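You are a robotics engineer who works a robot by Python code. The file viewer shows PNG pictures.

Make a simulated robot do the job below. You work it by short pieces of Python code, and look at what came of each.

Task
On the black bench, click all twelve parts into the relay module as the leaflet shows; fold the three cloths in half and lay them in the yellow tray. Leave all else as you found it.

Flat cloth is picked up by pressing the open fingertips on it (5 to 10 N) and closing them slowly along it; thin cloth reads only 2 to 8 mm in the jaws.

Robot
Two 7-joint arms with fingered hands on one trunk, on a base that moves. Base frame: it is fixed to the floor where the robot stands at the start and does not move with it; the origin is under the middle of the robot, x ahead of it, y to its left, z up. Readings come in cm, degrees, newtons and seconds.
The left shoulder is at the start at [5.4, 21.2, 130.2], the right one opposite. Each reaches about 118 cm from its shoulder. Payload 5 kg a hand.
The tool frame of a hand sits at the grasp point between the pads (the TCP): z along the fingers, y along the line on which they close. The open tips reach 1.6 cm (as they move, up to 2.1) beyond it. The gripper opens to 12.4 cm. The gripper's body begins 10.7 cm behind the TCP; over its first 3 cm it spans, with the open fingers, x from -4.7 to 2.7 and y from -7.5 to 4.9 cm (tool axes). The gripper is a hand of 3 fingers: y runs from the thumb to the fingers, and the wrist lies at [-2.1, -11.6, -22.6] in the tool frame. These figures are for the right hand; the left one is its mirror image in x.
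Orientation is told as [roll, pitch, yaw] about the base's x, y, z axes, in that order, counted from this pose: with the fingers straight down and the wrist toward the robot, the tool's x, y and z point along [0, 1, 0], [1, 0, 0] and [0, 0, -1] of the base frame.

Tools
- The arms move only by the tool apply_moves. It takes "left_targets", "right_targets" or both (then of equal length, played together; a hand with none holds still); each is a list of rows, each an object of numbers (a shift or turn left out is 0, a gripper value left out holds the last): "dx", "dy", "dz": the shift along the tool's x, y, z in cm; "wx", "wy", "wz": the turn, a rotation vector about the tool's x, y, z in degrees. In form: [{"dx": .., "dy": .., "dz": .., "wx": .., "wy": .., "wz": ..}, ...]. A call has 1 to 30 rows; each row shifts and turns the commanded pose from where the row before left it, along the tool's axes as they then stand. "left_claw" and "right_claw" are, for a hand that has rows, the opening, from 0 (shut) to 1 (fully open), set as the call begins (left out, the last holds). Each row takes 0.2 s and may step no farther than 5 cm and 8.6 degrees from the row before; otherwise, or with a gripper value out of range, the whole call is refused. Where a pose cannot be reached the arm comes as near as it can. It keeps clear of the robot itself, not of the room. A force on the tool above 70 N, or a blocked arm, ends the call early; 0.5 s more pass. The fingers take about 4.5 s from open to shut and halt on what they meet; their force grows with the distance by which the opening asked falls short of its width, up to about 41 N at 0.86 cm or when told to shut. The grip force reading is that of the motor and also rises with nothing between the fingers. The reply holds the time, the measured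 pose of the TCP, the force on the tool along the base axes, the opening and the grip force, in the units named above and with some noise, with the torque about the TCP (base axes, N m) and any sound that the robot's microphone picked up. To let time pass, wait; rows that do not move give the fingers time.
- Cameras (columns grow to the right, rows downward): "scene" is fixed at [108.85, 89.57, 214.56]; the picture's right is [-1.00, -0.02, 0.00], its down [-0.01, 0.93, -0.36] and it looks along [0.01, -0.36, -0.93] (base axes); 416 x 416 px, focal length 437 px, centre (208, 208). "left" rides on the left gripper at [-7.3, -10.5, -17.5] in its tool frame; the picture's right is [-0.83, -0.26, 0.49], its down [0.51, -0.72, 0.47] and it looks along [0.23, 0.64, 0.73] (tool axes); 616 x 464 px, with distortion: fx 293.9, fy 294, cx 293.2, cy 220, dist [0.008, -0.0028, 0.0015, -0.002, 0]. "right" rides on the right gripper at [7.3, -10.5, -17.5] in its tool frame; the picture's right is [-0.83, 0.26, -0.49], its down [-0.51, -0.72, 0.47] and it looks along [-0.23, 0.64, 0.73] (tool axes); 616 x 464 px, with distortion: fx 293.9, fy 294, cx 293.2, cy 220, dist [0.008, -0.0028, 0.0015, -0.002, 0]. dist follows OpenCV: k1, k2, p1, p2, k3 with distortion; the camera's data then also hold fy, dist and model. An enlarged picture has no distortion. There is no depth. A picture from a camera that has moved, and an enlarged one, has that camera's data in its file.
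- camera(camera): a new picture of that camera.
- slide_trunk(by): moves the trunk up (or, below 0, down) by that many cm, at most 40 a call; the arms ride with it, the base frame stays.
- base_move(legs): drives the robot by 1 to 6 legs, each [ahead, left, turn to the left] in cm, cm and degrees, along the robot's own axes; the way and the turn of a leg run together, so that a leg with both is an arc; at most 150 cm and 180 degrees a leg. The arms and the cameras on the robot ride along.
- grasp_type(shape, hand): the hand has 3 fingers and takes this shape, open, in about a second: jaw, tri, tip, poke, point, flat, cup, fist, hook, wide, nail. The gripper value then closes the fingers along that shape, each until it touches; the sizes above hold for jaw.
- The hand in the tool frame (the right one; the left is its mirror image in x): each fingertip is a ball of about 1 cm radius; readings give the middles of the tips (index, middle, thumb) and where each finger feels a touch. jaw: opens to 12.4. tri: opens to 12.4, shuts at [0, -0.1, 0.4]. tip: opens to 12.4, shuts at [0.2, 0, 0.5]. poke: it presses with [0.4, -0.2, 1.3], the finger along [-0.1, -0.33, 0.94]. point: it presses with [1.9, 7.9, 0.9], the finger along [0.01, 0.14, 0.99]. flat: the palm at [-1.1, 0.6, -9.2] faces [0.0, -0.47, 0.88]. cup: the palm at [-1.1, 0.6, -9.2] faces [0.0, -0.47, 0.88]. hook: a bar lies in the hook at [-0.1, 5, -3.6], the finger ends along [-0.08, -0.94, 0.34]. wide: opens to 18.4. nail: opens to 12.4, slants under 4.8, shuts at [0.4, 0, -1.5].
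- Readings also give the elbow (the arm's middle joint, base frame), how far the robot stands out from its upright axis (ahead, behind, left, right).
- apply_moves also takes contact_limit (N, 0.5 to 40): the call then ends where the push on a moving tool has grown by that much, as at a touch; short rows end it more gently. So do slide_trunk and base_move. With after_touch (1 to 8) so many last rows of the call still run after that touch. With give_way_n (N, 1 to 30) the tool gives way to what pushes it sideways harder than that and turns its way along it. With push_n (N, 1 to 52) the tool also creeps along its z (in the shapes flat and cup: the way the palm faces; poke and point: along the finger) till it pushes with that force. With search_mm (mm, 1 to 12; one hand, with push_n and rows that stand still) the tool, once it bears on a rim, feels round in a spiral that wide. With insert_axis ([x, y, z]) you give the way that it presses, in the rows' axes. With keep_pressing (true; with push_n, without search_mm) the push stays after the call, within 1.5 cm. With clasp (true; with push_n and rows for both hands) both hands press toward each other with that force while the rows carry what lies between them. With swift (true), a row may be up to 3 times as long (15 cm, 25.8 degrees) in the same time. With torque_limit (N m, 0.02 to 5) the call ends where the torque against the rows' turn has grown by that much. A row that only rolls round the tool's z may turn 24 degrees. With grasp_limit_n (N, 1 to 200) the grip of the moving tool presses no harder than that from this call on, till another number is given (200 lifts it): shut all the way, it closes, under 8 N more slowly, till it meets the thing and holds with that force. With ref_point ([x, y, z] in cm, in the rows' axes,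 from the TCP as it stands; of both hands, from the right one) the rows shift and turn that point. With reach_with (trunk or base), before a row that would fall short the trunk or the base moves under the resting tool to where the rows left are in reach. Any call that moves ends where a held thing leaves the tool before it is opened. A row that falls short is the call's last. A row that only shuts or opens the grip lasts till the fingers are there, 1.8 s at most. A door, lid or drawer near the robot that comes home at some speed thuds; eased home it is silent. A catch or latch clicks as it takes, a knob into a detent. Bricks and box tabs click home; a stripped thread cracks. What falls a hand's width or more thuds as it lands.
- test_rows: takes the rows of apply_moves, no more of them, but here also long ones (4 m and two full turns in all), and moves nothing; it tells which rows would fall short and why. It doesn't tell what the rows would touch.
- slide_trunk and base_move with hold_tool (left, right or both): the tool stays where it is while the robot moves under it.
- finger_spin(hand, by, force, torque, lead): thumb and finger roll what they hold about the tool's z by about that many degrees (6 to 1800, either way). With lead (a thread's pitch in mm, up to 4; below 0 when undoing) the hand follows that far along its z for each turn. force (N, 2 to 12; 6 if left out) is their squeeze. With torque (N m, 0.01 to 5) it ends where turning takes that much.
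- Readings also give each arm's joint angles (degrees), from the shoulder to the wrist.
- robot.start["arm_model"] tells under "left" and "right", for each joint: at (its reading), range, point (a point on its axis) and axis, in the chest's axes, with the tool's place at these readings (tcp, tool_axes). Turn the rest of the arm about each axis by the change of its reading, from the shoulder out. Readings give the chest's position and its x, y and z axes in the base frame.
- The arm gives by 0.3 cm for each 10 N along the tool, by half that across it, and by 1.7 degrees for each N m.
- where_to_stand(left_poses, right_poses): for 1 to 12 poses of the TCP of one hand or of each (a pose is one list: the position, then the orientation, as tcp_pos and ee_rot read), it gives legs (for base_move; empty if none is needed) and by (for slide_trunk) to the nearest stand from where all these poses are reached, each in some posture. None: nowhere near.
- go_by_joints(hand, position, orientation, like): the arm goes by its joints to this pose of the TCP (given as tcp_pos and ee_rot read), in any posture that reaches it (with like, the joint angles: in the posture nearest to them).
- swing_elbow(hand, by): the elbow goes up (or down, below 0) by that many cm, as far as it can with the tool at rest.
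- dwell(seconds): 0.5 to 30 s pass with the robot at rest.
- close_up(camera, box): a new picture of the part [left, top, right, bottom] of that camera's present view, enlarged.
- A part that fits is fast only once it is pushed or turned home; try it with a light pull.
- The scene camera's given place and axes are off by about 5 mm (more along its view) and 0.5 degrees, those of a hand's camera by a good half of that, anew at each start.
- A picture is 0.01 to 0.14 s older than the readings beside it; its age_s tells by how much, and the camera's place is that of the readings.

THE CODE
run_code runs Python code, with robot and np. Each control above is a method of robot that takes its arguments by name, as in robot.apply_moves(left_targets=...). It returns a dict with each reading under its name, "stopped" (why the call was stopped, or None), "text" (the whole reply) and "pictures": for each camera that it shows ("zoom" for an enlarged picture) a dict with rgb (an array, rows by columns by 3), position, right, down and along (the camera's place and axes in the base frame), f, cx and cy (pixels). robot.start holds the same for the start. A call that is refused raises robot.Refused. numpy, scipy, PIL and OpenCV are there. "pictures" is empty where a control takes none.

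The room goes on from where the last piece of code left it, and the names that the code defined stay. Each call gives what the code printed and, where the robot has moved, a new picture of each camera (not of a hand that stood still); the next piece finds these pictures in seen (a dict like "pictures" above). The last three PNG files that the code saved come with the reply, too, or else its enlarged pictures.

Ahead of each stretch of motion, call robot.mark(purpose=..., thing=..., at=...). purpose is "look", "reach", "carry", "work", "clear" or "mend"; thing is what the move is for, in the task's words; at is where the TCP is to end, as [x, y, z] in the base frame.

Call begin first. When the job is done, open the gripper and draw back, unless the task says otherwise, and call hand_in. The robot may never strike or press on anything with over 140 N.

Request:
begin()

```text
The code runs in /workdir/runs/start0.
time: 0.0
left_tcp_pos: [69.09, 50.58, 103.71]
left_ee_rot: [-0.1, 0.2, 0.2]
left_ft_force: [0.0, 0.0, 0.0]
left_ft_torque: [0.0, 0.0, 0.0]
left_width: 12.35
left_grip_force: 0.0
left_shape: jaw
left_fingertips: [[-0.94, 7.14, 0.46], [1.66, 7.1, 0.5], [-0.07, -7.24, 0.19]]
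left_joint angles: [44.8, 39.4, 10.8, 106.1, 40.7, -96.2, 2.4]
left_elbow: [23.41, 52.11, 98.11]
right_tcp_pos: [60.38, -0.51, 105.91]
right_ee_rot: [0.0, -0.6, 0.1]
right_ft_force: [0.0, 0.0, 0.0]
right_ft_torque: [0.0, 0.0, 0.0]
right_width: 12.37
right_grip_force: 0.1
right_shape: jaw
right_fingertips: [[0.88, 7.13, 0.37], [-1.6, 7.17, 0.47], [-0.05, -7.26, 0.21]]
right_joint angles: [43.0, -22.8, -14.5, 127.9, -28.0, -114.4, -3.6]
right_elbow: [25.0, -1.81, 90.91]
trunk travel left (down, up): [-49.0, 7.4]
robot x, y, heading: [0.16, -0.12, 0.0]
stands out: [79.0, 26.0, 61.0, 30.0]
chest position: [3.52, 0.02, 130.87]
chest axes: [[0.9336, 0.0, -0.3584], [0.0, 1.0, 0.0], [0.3584, 0.0, 0.9336]]
at 0 s; pictures: scene, right, left
```

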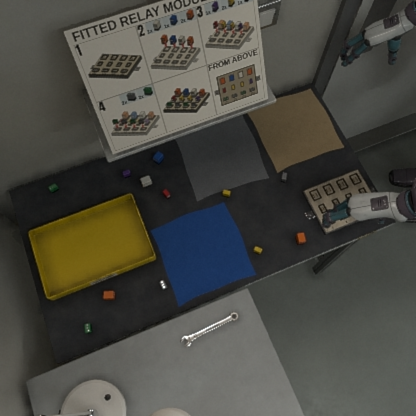

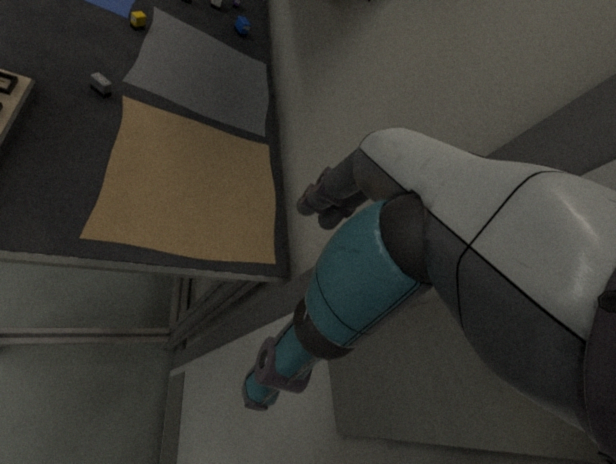

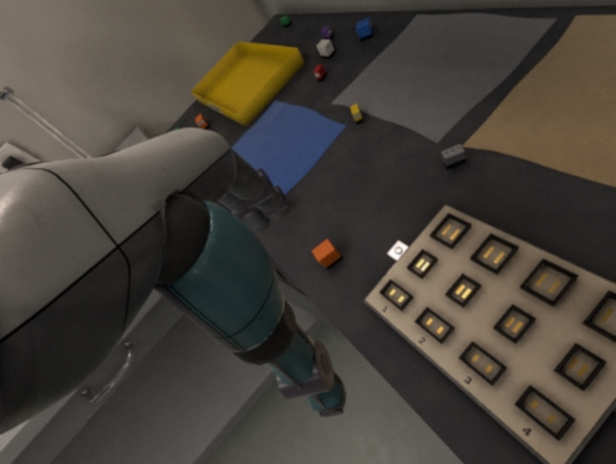

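```python
from PIL import Image
import cv2, json
print(robot.start.keys())
for k,v in robot.start['pictures'].items():
    print(k,{a:b for a,b in v.items() if a!='rgb'})
print(robot.start['arm_model'])
def save(p,name,scale=1):
    im=Image.fromarray(p['rgb'] if isinstance(p,dict) else p)
    if scale!=1: im=im.resize((int(im.width*scale),int(im.height*scale)),Image.LANCZOS)
    im.save(name)
r=robot.close_up(camera='scene',box=[60,0,280,165]); z=r['pictures']['zoom']; print(z['rgb'].shape,{a:b for a,b in z.items() if a!='rgb'}); save(z,'a.png',2)
r=robot.close_up(camera='scene',box=[200,45,275,120]); save(r['pictures']['zoom'],'b.png',2)
r=robot.close_up(camera='scene',box=[130,10,205,85]); save(r['pictures']['zoom'],'c.png',2)
```

```text
dict_keys(['stopped', 'text', 'time', 'left_tcp_pos', 'left_ee_rot', 'left_ft_force', 'left_ft_torque', 'left_width', 'left_grip_force', 'left_shape', 'left_fingertips', 'left_joint angles', 'left_elbow', 'right_tcp_pos', 'right_ee_rot', 'right_ft_force', 'right_ft_torque', 'right_width', 'right_grip_force', 'right_shape', 'right_fingertips', 'right_joint angles', 'right_elbow', 'trunk travel left (down, up)', 'robot x, y, heading', 'stands out', 'chest position', 'chest axes', 'pictures', 'arm_model'])
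scene {'position': array([108.85,  89.57, 214.56]), 'right': array([-0.9999, -0.0154,  0.    ]), 'down': array([-0.0144,  0.9343, -0.3561]), 'along': array([ 0.0055, -0.356 , -0.9345]), 'f': 437.2, 'cx': 208.0, 'cy': 208.0, 'age_s': 0.085}
right {'position': array([ 49.69,   6.73, 123.35]), 'right': array([ 0.2579, -0.8301,  0.4944]), 'down': array([-0.7168, -0.5075, -0.4783]), 'along': array([ 0.6479, -0.231 , -0.7259]), 'f': 293.9, 'cx': 293.2, 'cy': 220.0, 'fy': 294.0, 'dist': array([ 0.008 , -0.0028,  0.0015, -0.002 ,  0.    ]), 'model': 'radial', 'age_s': 0.094}
left {'position': array([ 58.7 ,  43.26, 121.17]), 'right': array([-0.2611, -0.8315, -0.4904]), 'down': array([-0.725 ,  0.5043, -0.4692]), 'along': array([ 0.6374,  0.2329, -0.7345]), 'f': 293.9, 'cx': 293.2, 'cy': 220.0, 'fy': 294.0, 'dist': array([ 0.008 , -0.0028,  0.0015, -0.002 ,  0.    ]), 'model': 'radial', 'age_s': 0.104}
{'left': {'at': [44.8, 39.39, 10.75, 106.14, 40.74, -96.17, 2.42], 'range': [[-66.0, 170.0], [-23.0, 147.0], [-147.0, 147.0], [2.0, 144.0], [-164.0, 164.0], [-115.0, 115.0], [-172.0, 172.0]], 'point': [[2.0, 12.79, 0.0], [2.0, 21.17, 0.0], [9.81, 30.28, -7.87], [30.25, 52.05, -23.45], [38.93, 53.85, -11.87], [52.09, 52.71, 15.1], [56.74, 52.71, 12.17]], 'axis': [[0.0, -1.0, 0.0], [0.7096, 0.0, 0.7046], [-0.5445, -0.6347, 0.5484], [0.5717, -0.7592, -0.311], [-0.4381, 0.038, -0.8981], [-0.0196, -0.9993, -0.0327], [-0.8464, -0.0008, 0.5325]], 'slides': [False, False, False, False, False, False, False], 'tcp': [70.93, 50.58, -1.86], 'tool_axes': [[-0.0029, 1.0, -0.003], [0.9347, 0.0038, 0.3555], [0.3555, -0.0018, -0.9347]]}, 'right': {'at': [42.97, -22.77, -14.47, 127.85, -27.98, -114.39, -3.56], 'range': [[-66.0, 170.0], [-23.0, 147.0], [-147.0, 147.0], [2.0, 144.0], [-164.0, 164.0],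 [-115.0, 115.0], [-172.0, 172.0]], 'point': [[2.0, -12.8, 0.0], [2.0, -21.17, 0.0], [11.02, -15.62, -9.68], [34.37, -1.83, -29.65], [39.29, -1.01, -15.95], [42.95, -2.68, 13.81], [47.64, -2.67, 10.94]], 'axis': [[0.0, -1.0, 0.0], [-0.7317, 0.0, -0.6816], [0.6285, 0.3871, -0.6746], [0.4383, -0.8928, -0.1039], [0.1217, -0.0556, 0.991], [-0.0307, -0.9982, -0.0522], [0.8533, 0.001, -0.5214]], 'slides': [False, False, False, False, False, False, False], 'tcp': [62.0, -0.52, -2.91], 'tool_axes': [[-0.0017, 1.0, -0.0008], [0.9299, 0.0019, 0.3677], [0.3677, -0.0001, -0.9299]]}}
(416, 416, 3) {'position': array([108.85,  89.57, 214.56]), 'right': array([-0.9999, -0.0154,  0.    ]), 'down': array([-0.0144,  0.9343, -0.3561]), 'along': array([ 0.0055, -0.356 , -0.9345]), 'f': 826.7, 'cx': 279.9, 'cy': 393.3, 'age_s': 0.085}
at 0 s; pictures: a.png, b.png, c.png
```

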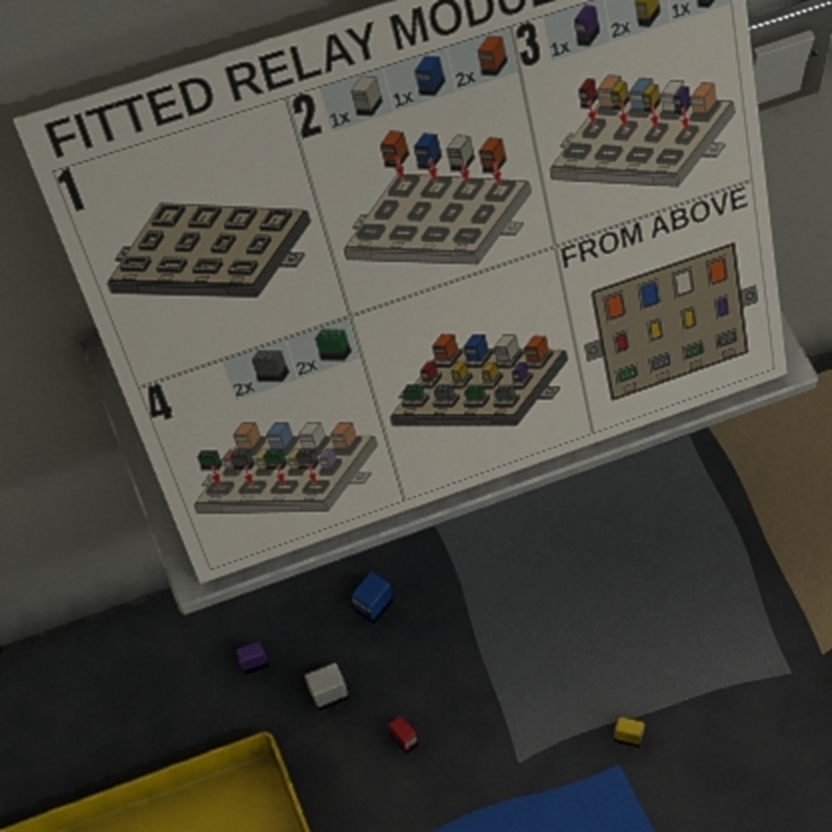

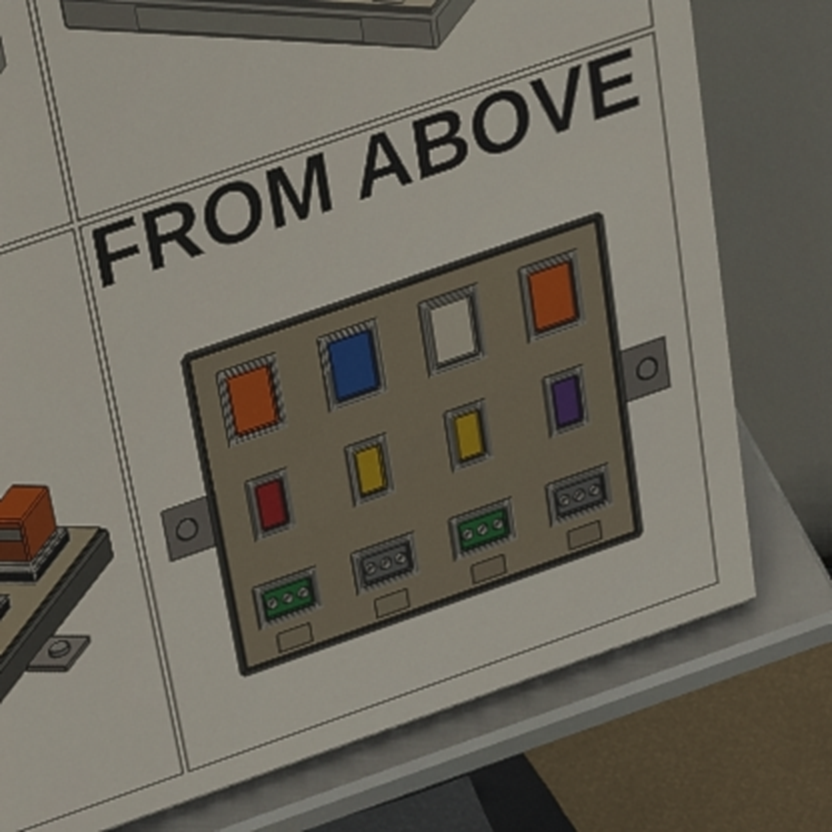

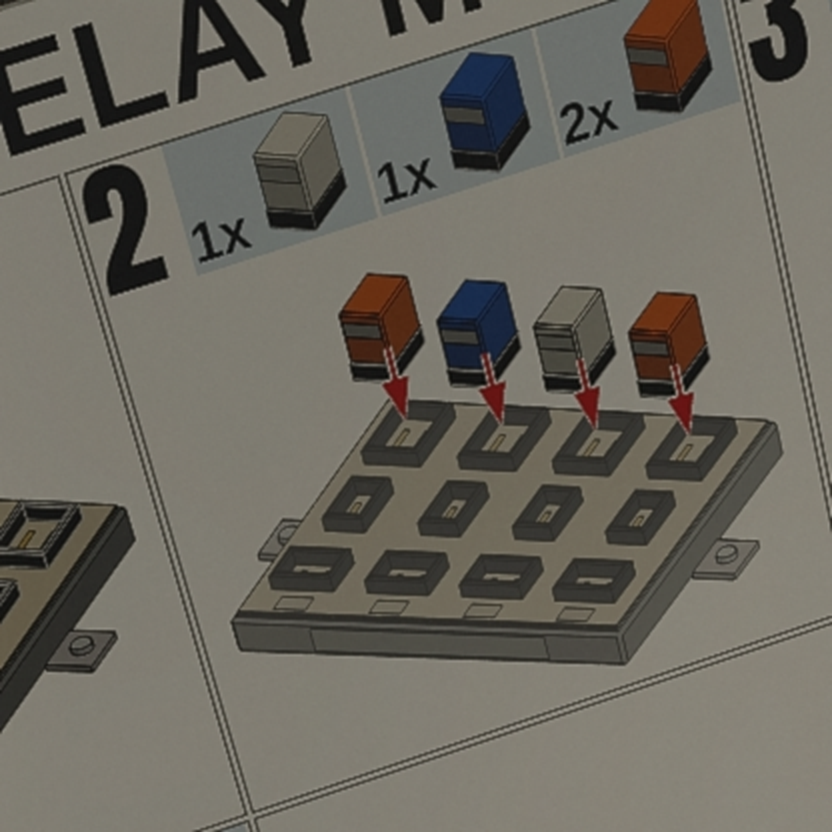

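```python
def zoom(cam,box,name=None,scale=2):
    r=robot.close_up(camera=cam,box=box); z=r['pictures']['zoom']
    if name: save(z,name,scale)
    return z
zoom('scene',[192,-10+10,262,70],'a.png')
zoom('scene',[95,80,170,155],'b.png')
zoom('scene',[150,65,220,135],'c.png')
```

```text
at 0 s; pictures: a.png, b.png, c.png
```

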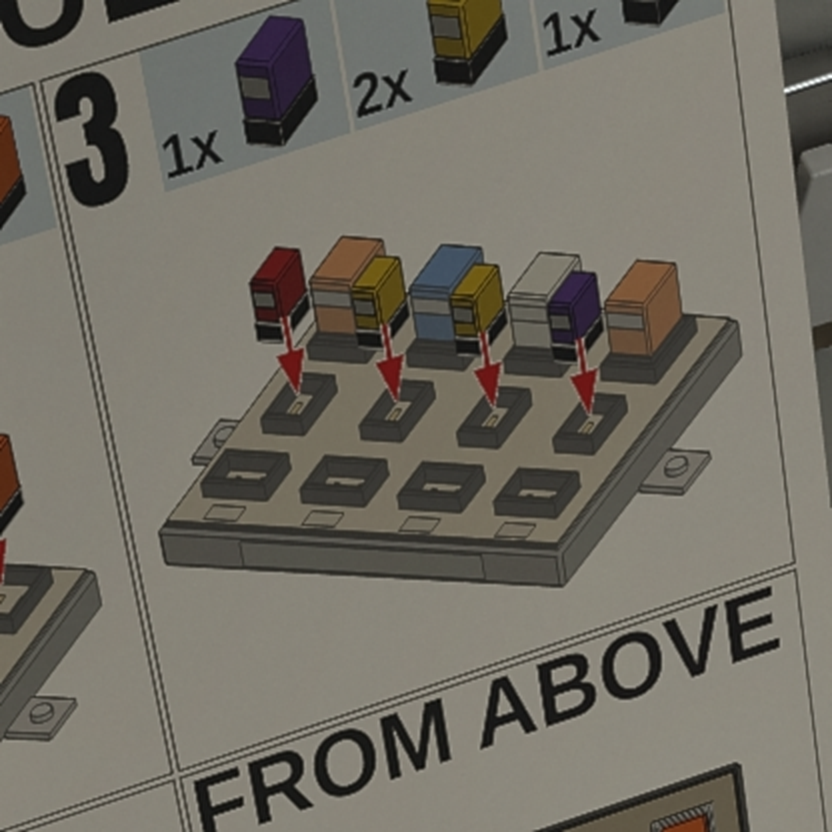

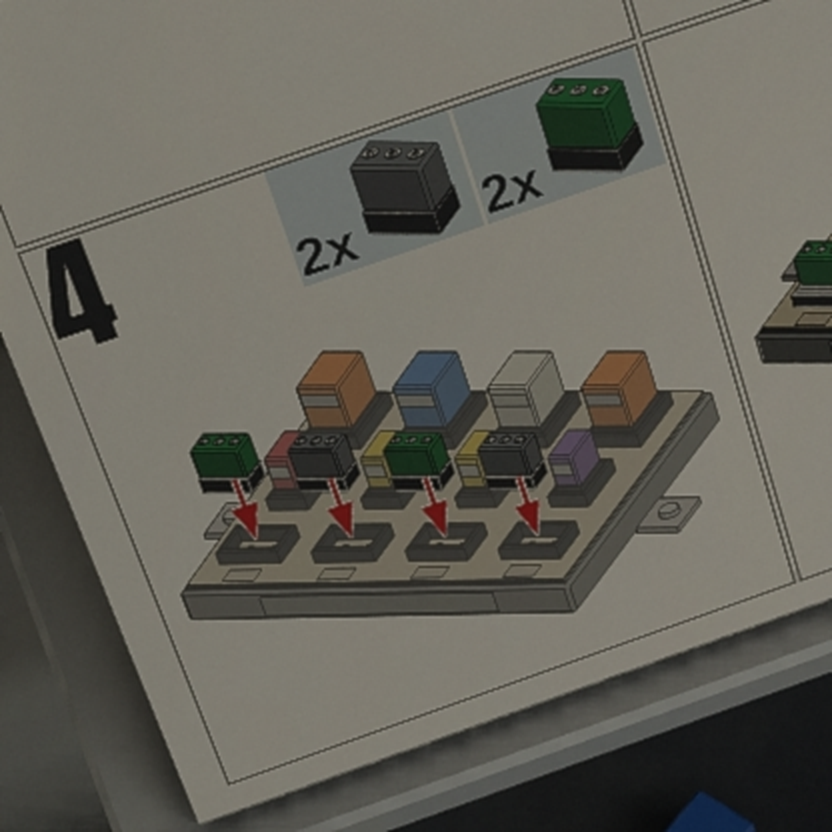

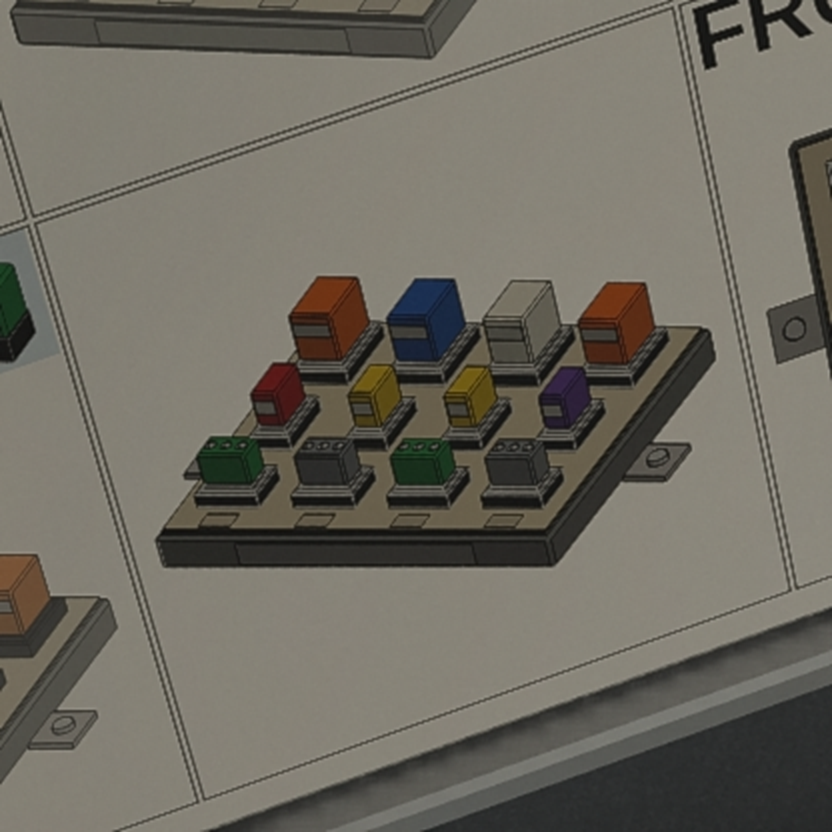

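```python
zoom('scene',[0,140,210,350],'a.png',2.5)
zoom('scene',[170,85,380,295],'b.png',2.5)
zoom('left',[330,150,616,464],'c.png',2)
```

```text
at 0 s; pictures: a.png, b.png, c.png
```

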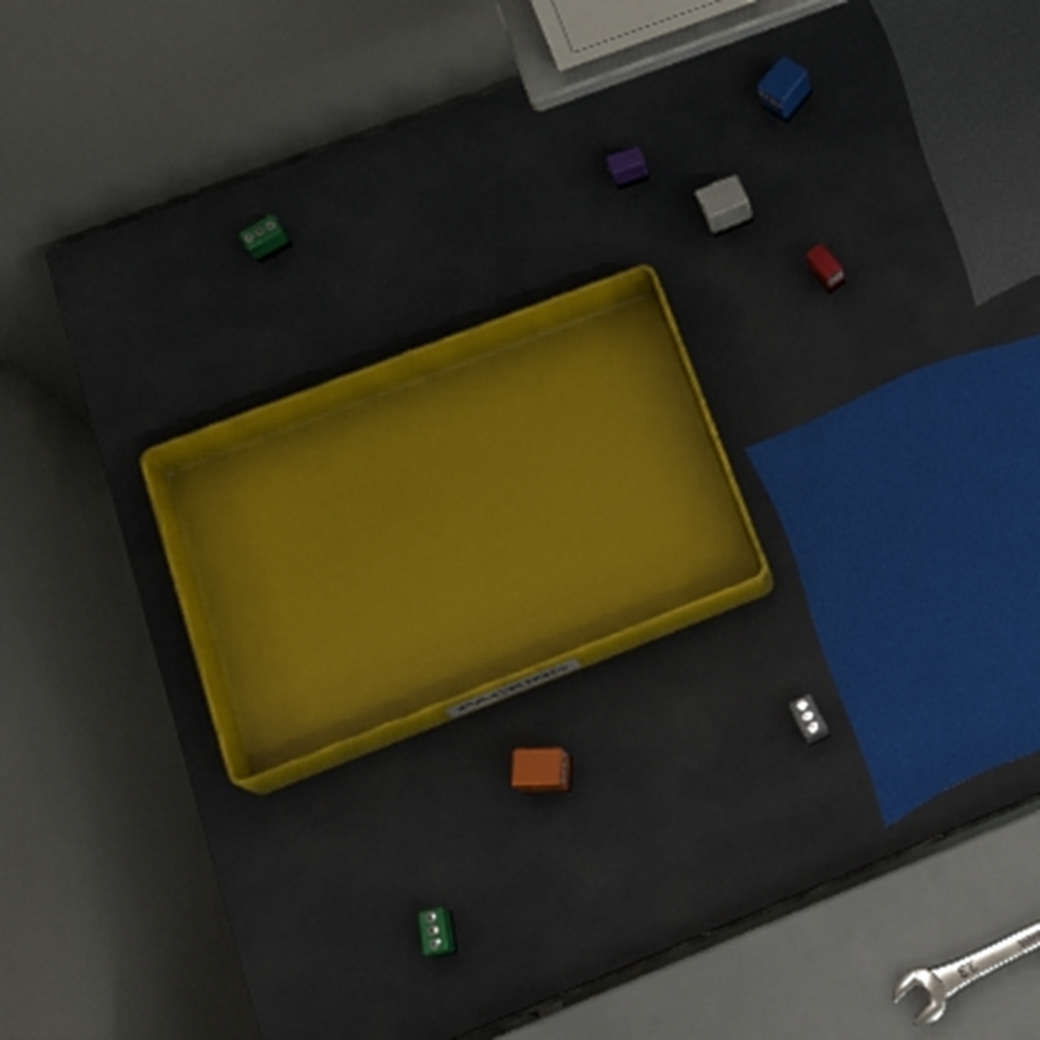

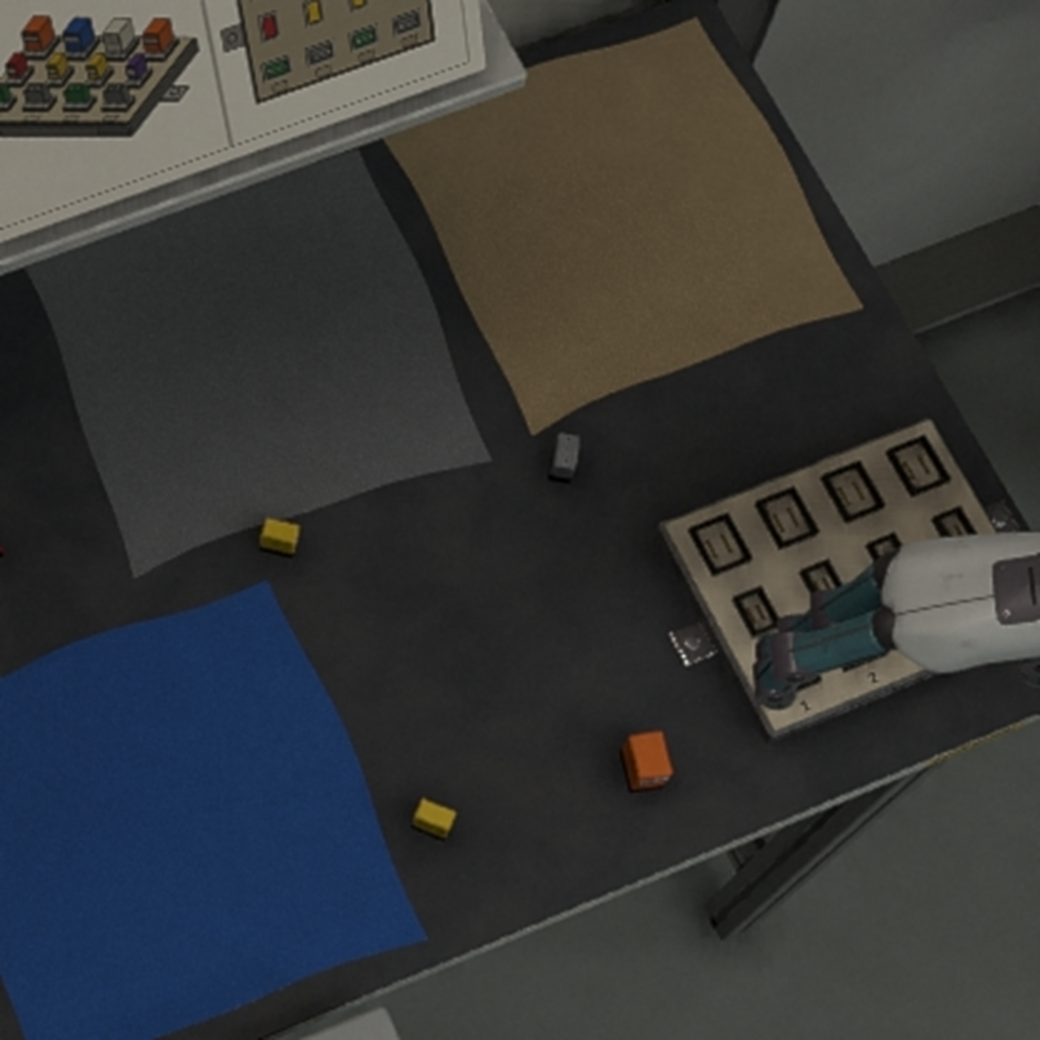

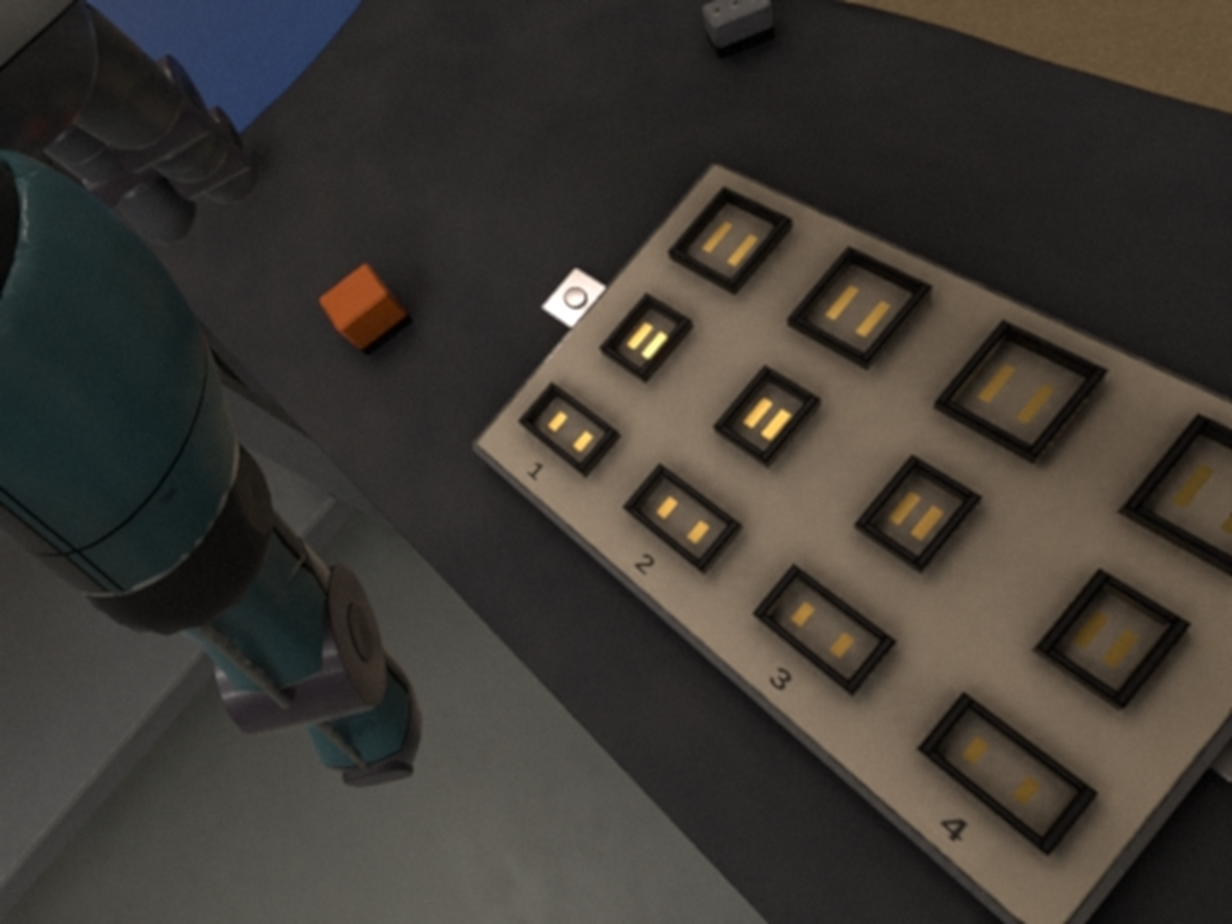

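```python
from scipy.spatial.transform import Rotation as Rot
from scipy.optimize import least_squares
np.set_printoptions(precision=2,suppress=True,linewidth=160)
def ray(p,u,v):
    fy=p.get('fy',p['f'])
    if 'dist' in p and p['dist'] is not None:
        K=np.array([[p['f'],0,p['cx']],[0,fy,p['cy']],[0,0,1.]])
        x,y=cv2.undistortPoints(np.array([[[u,v]]],float),K,np.array(p['dist'],float))[0,0]
    else:
        x=(u-p['cx'])/p['f']; y=(v-p['cy'])/fy
    d=np.array(p['right'])*x+np.array(p['down'])*y+np.array(p['along'])
    return np.array(p['position'],float),d/np.linalg.norm(d)
def onz(p,u,v,z):
    o,d=ray(p,u,v); return o+d*(z-o[2])/d[2]
def proj(p,P):
    P=np.atleast_2d(np.array(P,float))-np.array(p['position'])
    X=P@np.array(p['right']);Y=P@np.array(p['down']);Z=P@np.array(p['along'])
    x=X/Z;y=Y/Z
    if 'dist' in p and p['dist'] is not None:
        k1,k2,p1,p2,k3=p['dist']; r2=x*x+y*y; rad=1+k1*r2+k2*r2*r2+k3*r2**3
        x,y=x*rad+2*p1*x*y+p2*(r2+2*x*x), y*rad+p1*(r2+2*y*y)+2*p2*x*y
    return np.stack([p['cx']+p['f']*x,p['cy']+p.get('fy',p['f'])*y],1)
def tri(*obs):
    A=np.zeros((3,3));b=np.zeros(3);rs=[]
    for p,u,v in obs:
        o,d=ray(p,u,v);M=np.eye(3)-np.outer(d,d);A+=M;b+=M@o;rs.append((o,M))
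    X=np.linalg.solve(A,b)
    return X,[float(np.linalg.norm(M@(X-o))) for o,M in rs]
S0=robot.start['pictures']['scene'];L0=robot.start['pictures']['left'];R0=robot.start['pictures']['right']
zs=zoom('scene',[170,85,380,295]); zl=zoom('left',[330,150,616,464])
print(zl['rgb'].shape,zl['f'],zl['cx'],zl['cy'])
# board corners
print(tri((zs,661/2.5,523/2.5),(zl,715/2,165/2)))
print(tri((zs,775/2.5,735/2.5),(zl,475/2,443/2)))
print(tri((zs,692/2.5,645/2.5),(zl,575/2,297/2)))
# tan cloth corner
print(tri((zs,533/2.5,435/2.5),(L0,463,146),(R0,123,96)))
print(tri((zs,862/2.5,307/2.5),(R0,81,237)))
print(tri((zs,697/2.5,18/2.5),(R0,275,264)))
print(tri((zs,490/2.5,461/2.5),(L0,437,141),(R0,123,81)))
print(tri((zs,135/2.5,577/2.5),(L0,332,103),(R0,154,7)))
print(tri((zs,268/2.5,582/2.5),(L0,345,125)))
save(R0,'a.png',2);save(L0,'b.png',2);save(S0,'c.png',3)
```

```text
(462, 616, 3) 434.1 132.2 104.1
(array([78.94, 34.41, 85.24]), [0.5332248151916489, 0.5332248151916704])
(array([72.65, 48.84, 85.9 ]), [0.5705329604521637, 0.5705329604521574])
(array([77.13, 42.32, 84.14]), [0.49903530304987326, 0.49903530304986965])
(array([86.68, 27.94, 85.13]), [0.4920642442805641, 0.9396820987686112, 0.661031397300542])
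(array([64.35, 18.05, 85.43]), [0.24485104139181635, 0.2448510413918116])
(array([73.97, -5.2 , 85.23]), [0.17168837290006672, 0.17168837290005184])
(array([89.65, 29.86, 85.18]), [0.42519778500527416, 0.8127079627121807, 0.5839130558372767])
(array([112.81,  38.5 ,  85.33]), [0.3929045230130551, 1.0968638404047626, 0.8886965463484061])
(array([104.39,  38.55,  84.4 ]), [0.499649795809185, 0.4996497958091979])
at 0 s; pictures: a.png, b.png, c.png
```

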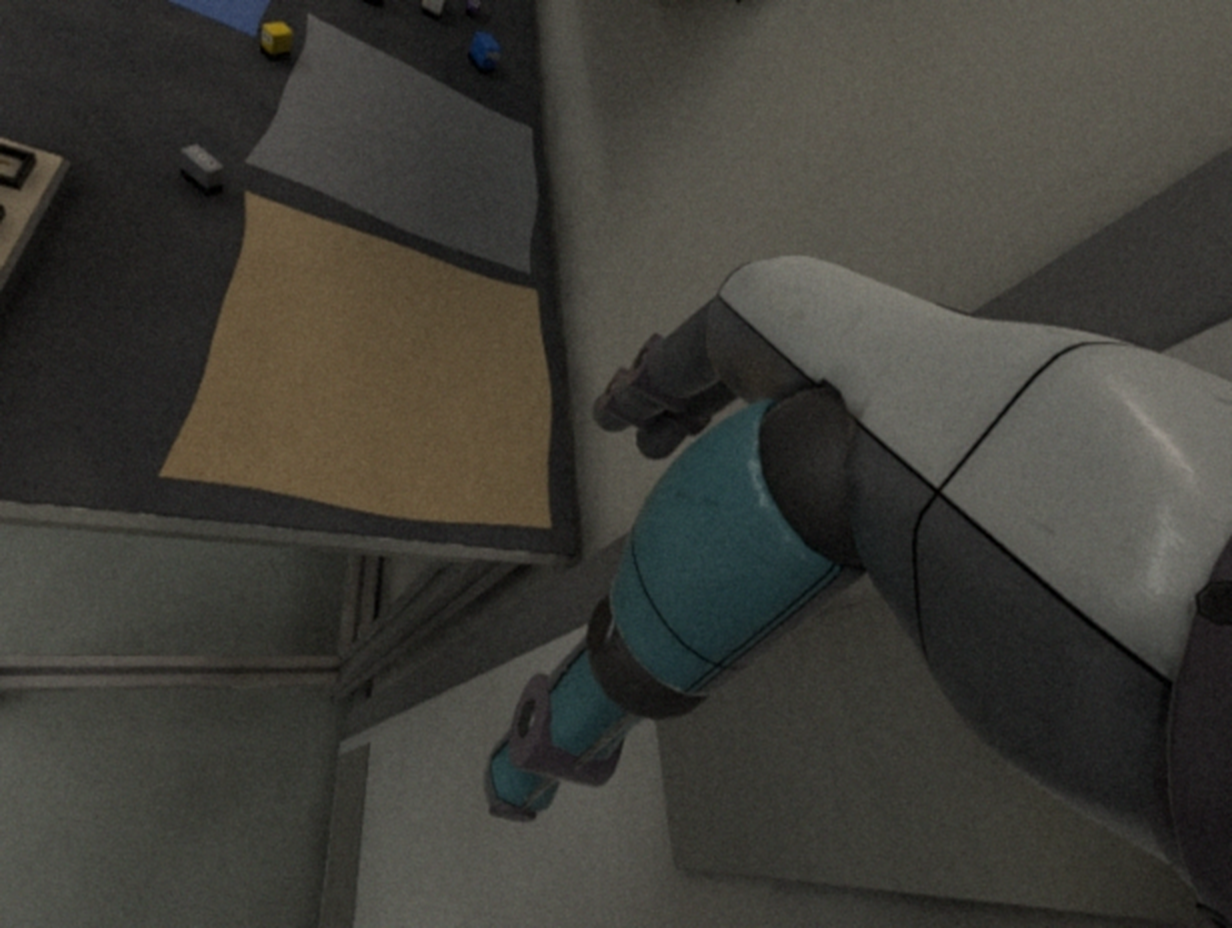

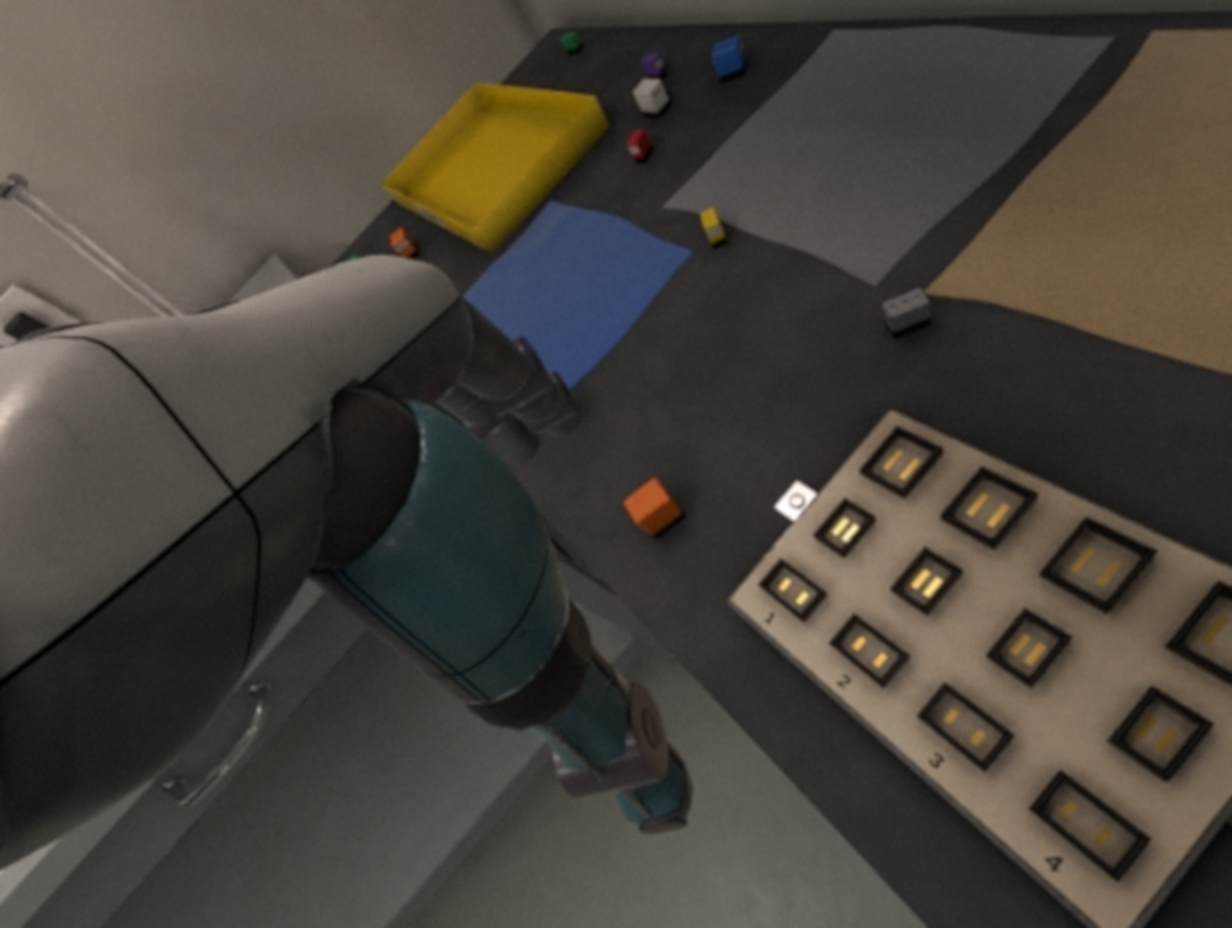

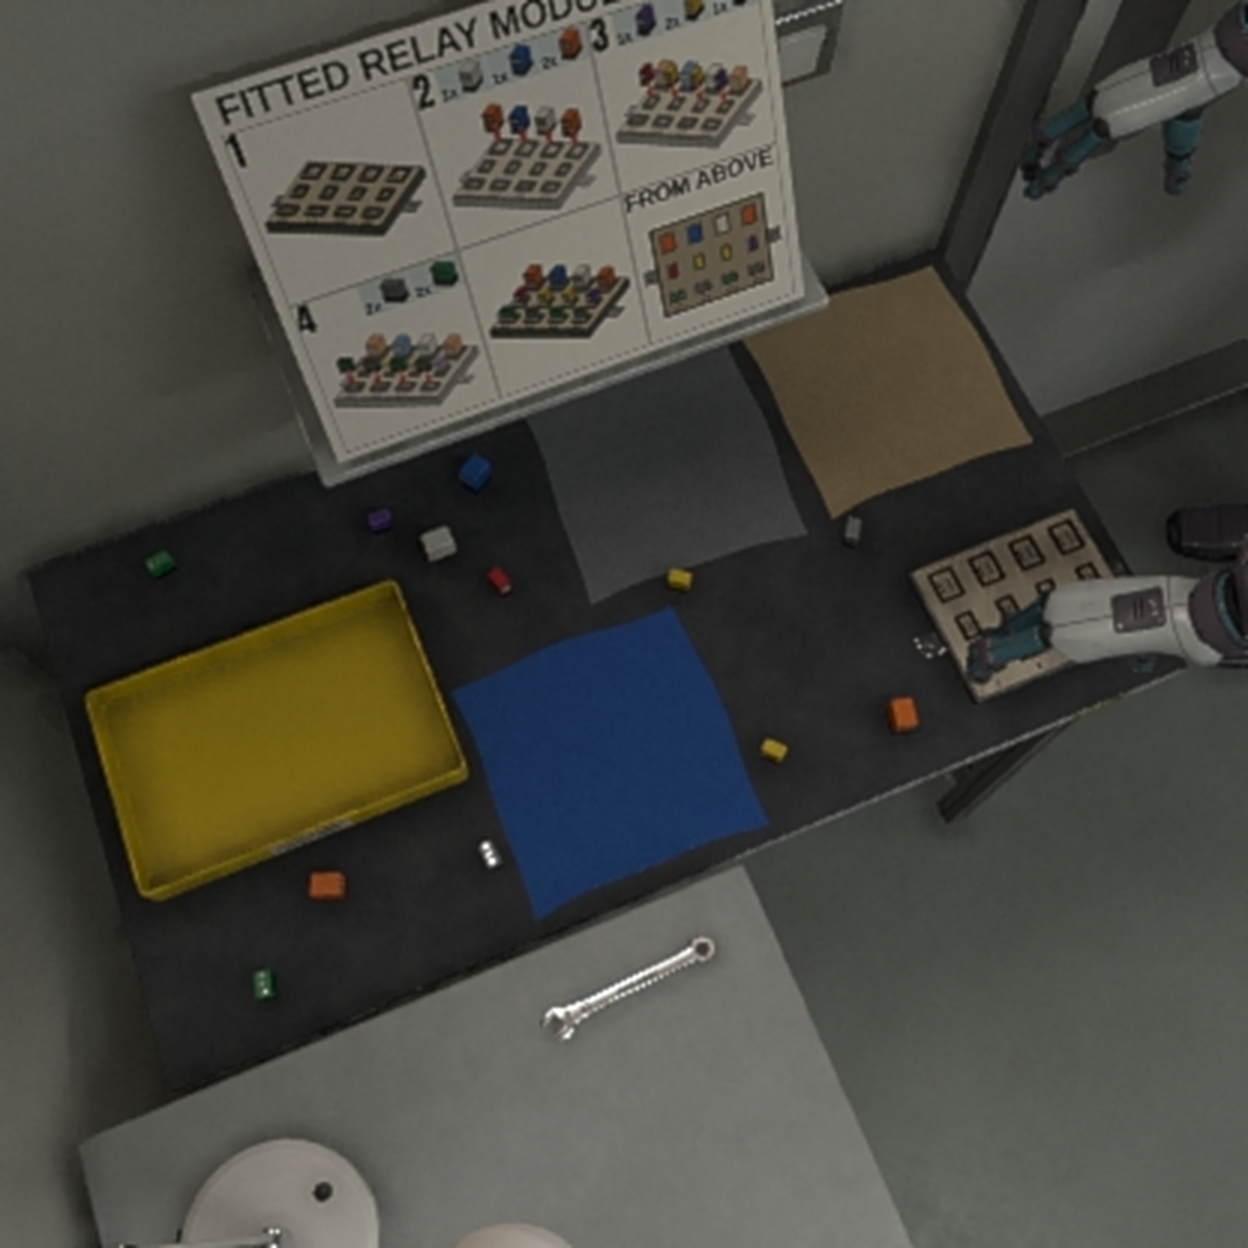

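```python
for n,(u,v) in dict(backR=(940,250),backL=(28,572),frontL=(170,1090),front1=(745,855),front2=(1190,670),right2=(1075,460),tabl1=(745,868),tabl2=(912,1248),tabl3=(80,1145)).items():
    print(n,onz(S0,u/3,v/3,85))
def ortho(p,z,x0,x1,y0,y1,res=0.1,ang=0,org=(0,0)):
    # picture: columns = -u axis.. simple: rows along +v, cols along -u (like scene cam)
    us=np.arange(x1,x0,-res); vs=np.arange(y0,y1,res)
    U,V=np.meshgrid(us,vs); c,s=np.cos(np.radians(ang)),np.sin(np.radians(ang))
    P=np.stack([org[0]+c*U-s*V,org[1]+s*U+c*V,np.full_like(U,z)],-1).reshape(-1,3)
    q=proj(p,P).reshape(U.shape+(2,)).astype(np.float32)
    img=cv2.remap(p['rgb'],q[...,0]-0.0,q[...,1]-0.0,cv2.INTER_CUBIC,borderValue=(255,0,255))
    return img
im=ortho(S0,85,40,190,-20,130,0.125)
for x in range(40,191,10):
    cv2.line(im,(int((190-x)/.125),0),(int((190-x)/.125),1200),(255,255,255),1); cv2.putText(im,str(x),(int((190-x)/.125)+2,12),0,0.45,(255,255,0),1)
for y in range(-20,131,10):
    cv2.line(im,(0,int((y+20)/.125)),(1200,int((y+20)/.125)),(255,255,255),1); cv2.putText(im,str(y),(2,int((y+20)/.125)-2),0,0.45,(255,255,0),1)
save(im,'a.png')
```

```text
backR [72.87 -7.82 85.  ]
backL [173.66  35.23  85.  ]
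frontL [151.16  87.28  85.  ]
front1 [97.25 64.51 85.  ]
front2 [50.5  44.44 85.  ]
right2 [59.86 19.97 85.  ]
tabl1 [97.27 65.8  85.  ]
tabl2 [82.92 99.56 85.  ]
tabl3 [158.76  92.16  85.  ]
at 0 s; pictures: a.png
```

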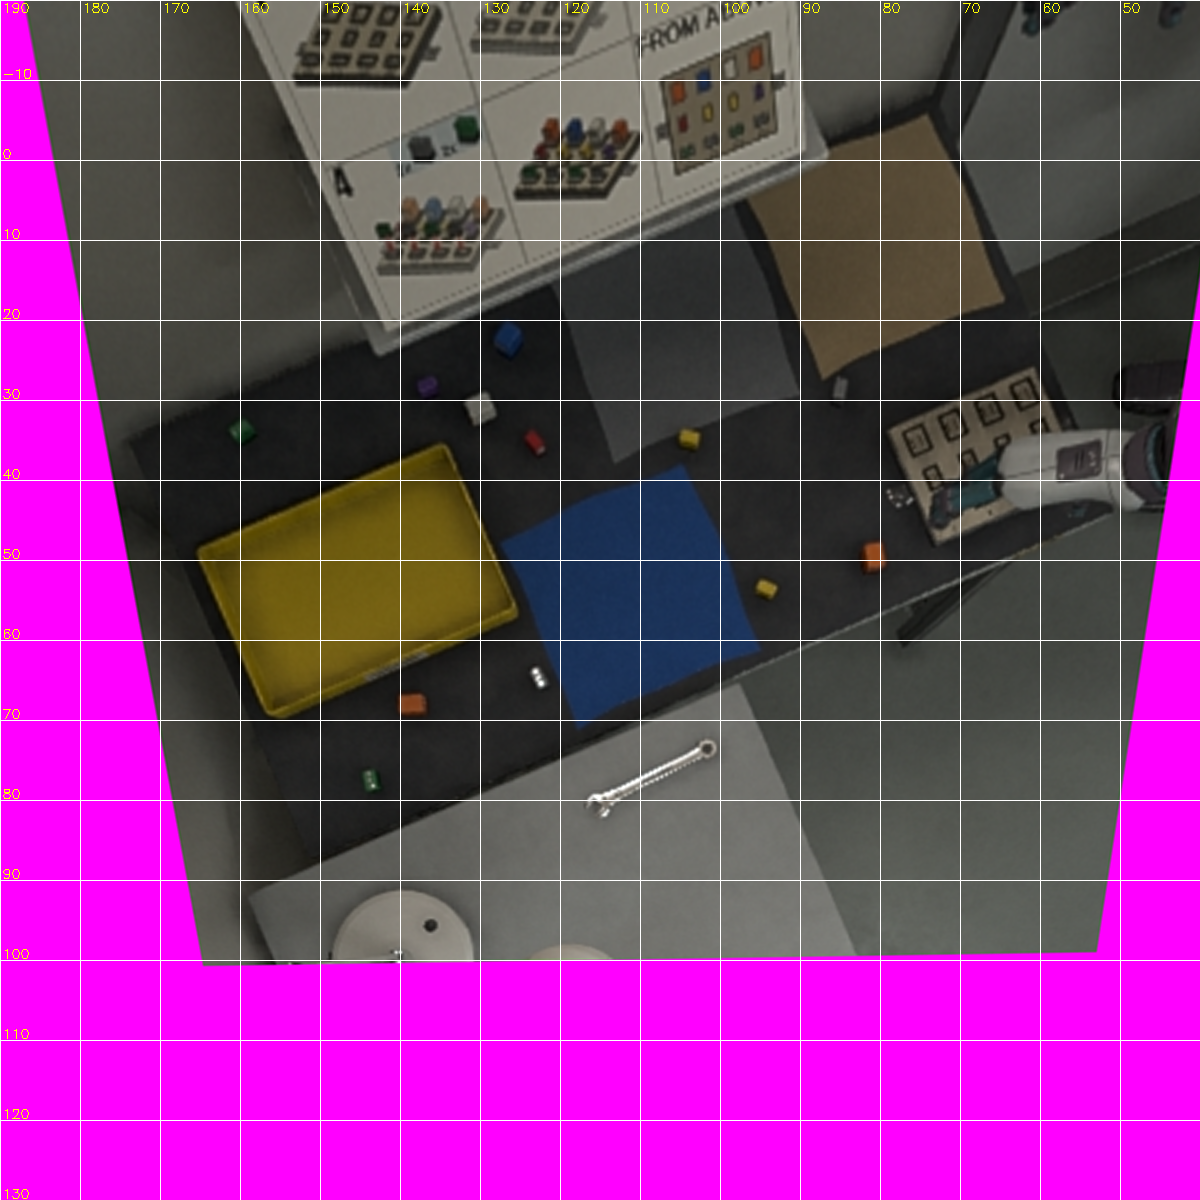

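```python
def gam(p,g=0.6):
    a=p['rgb'] if isinstance(p,dict) else p
    return (255*(a/255.)**g).astype(np.uint8)
z1=zoom('right',[200,0,616,200]); save(gam(z1),'a.png',2)
z2=zoom('left',[0,0,320,240]); save(gam(z2),'b.png',2)
z3=zoom('scene',[50,0,330,200]); save(gam(z3),'c.png',3)
```

```text
at 0 s; pictures: a.png, b.png, c.png
```

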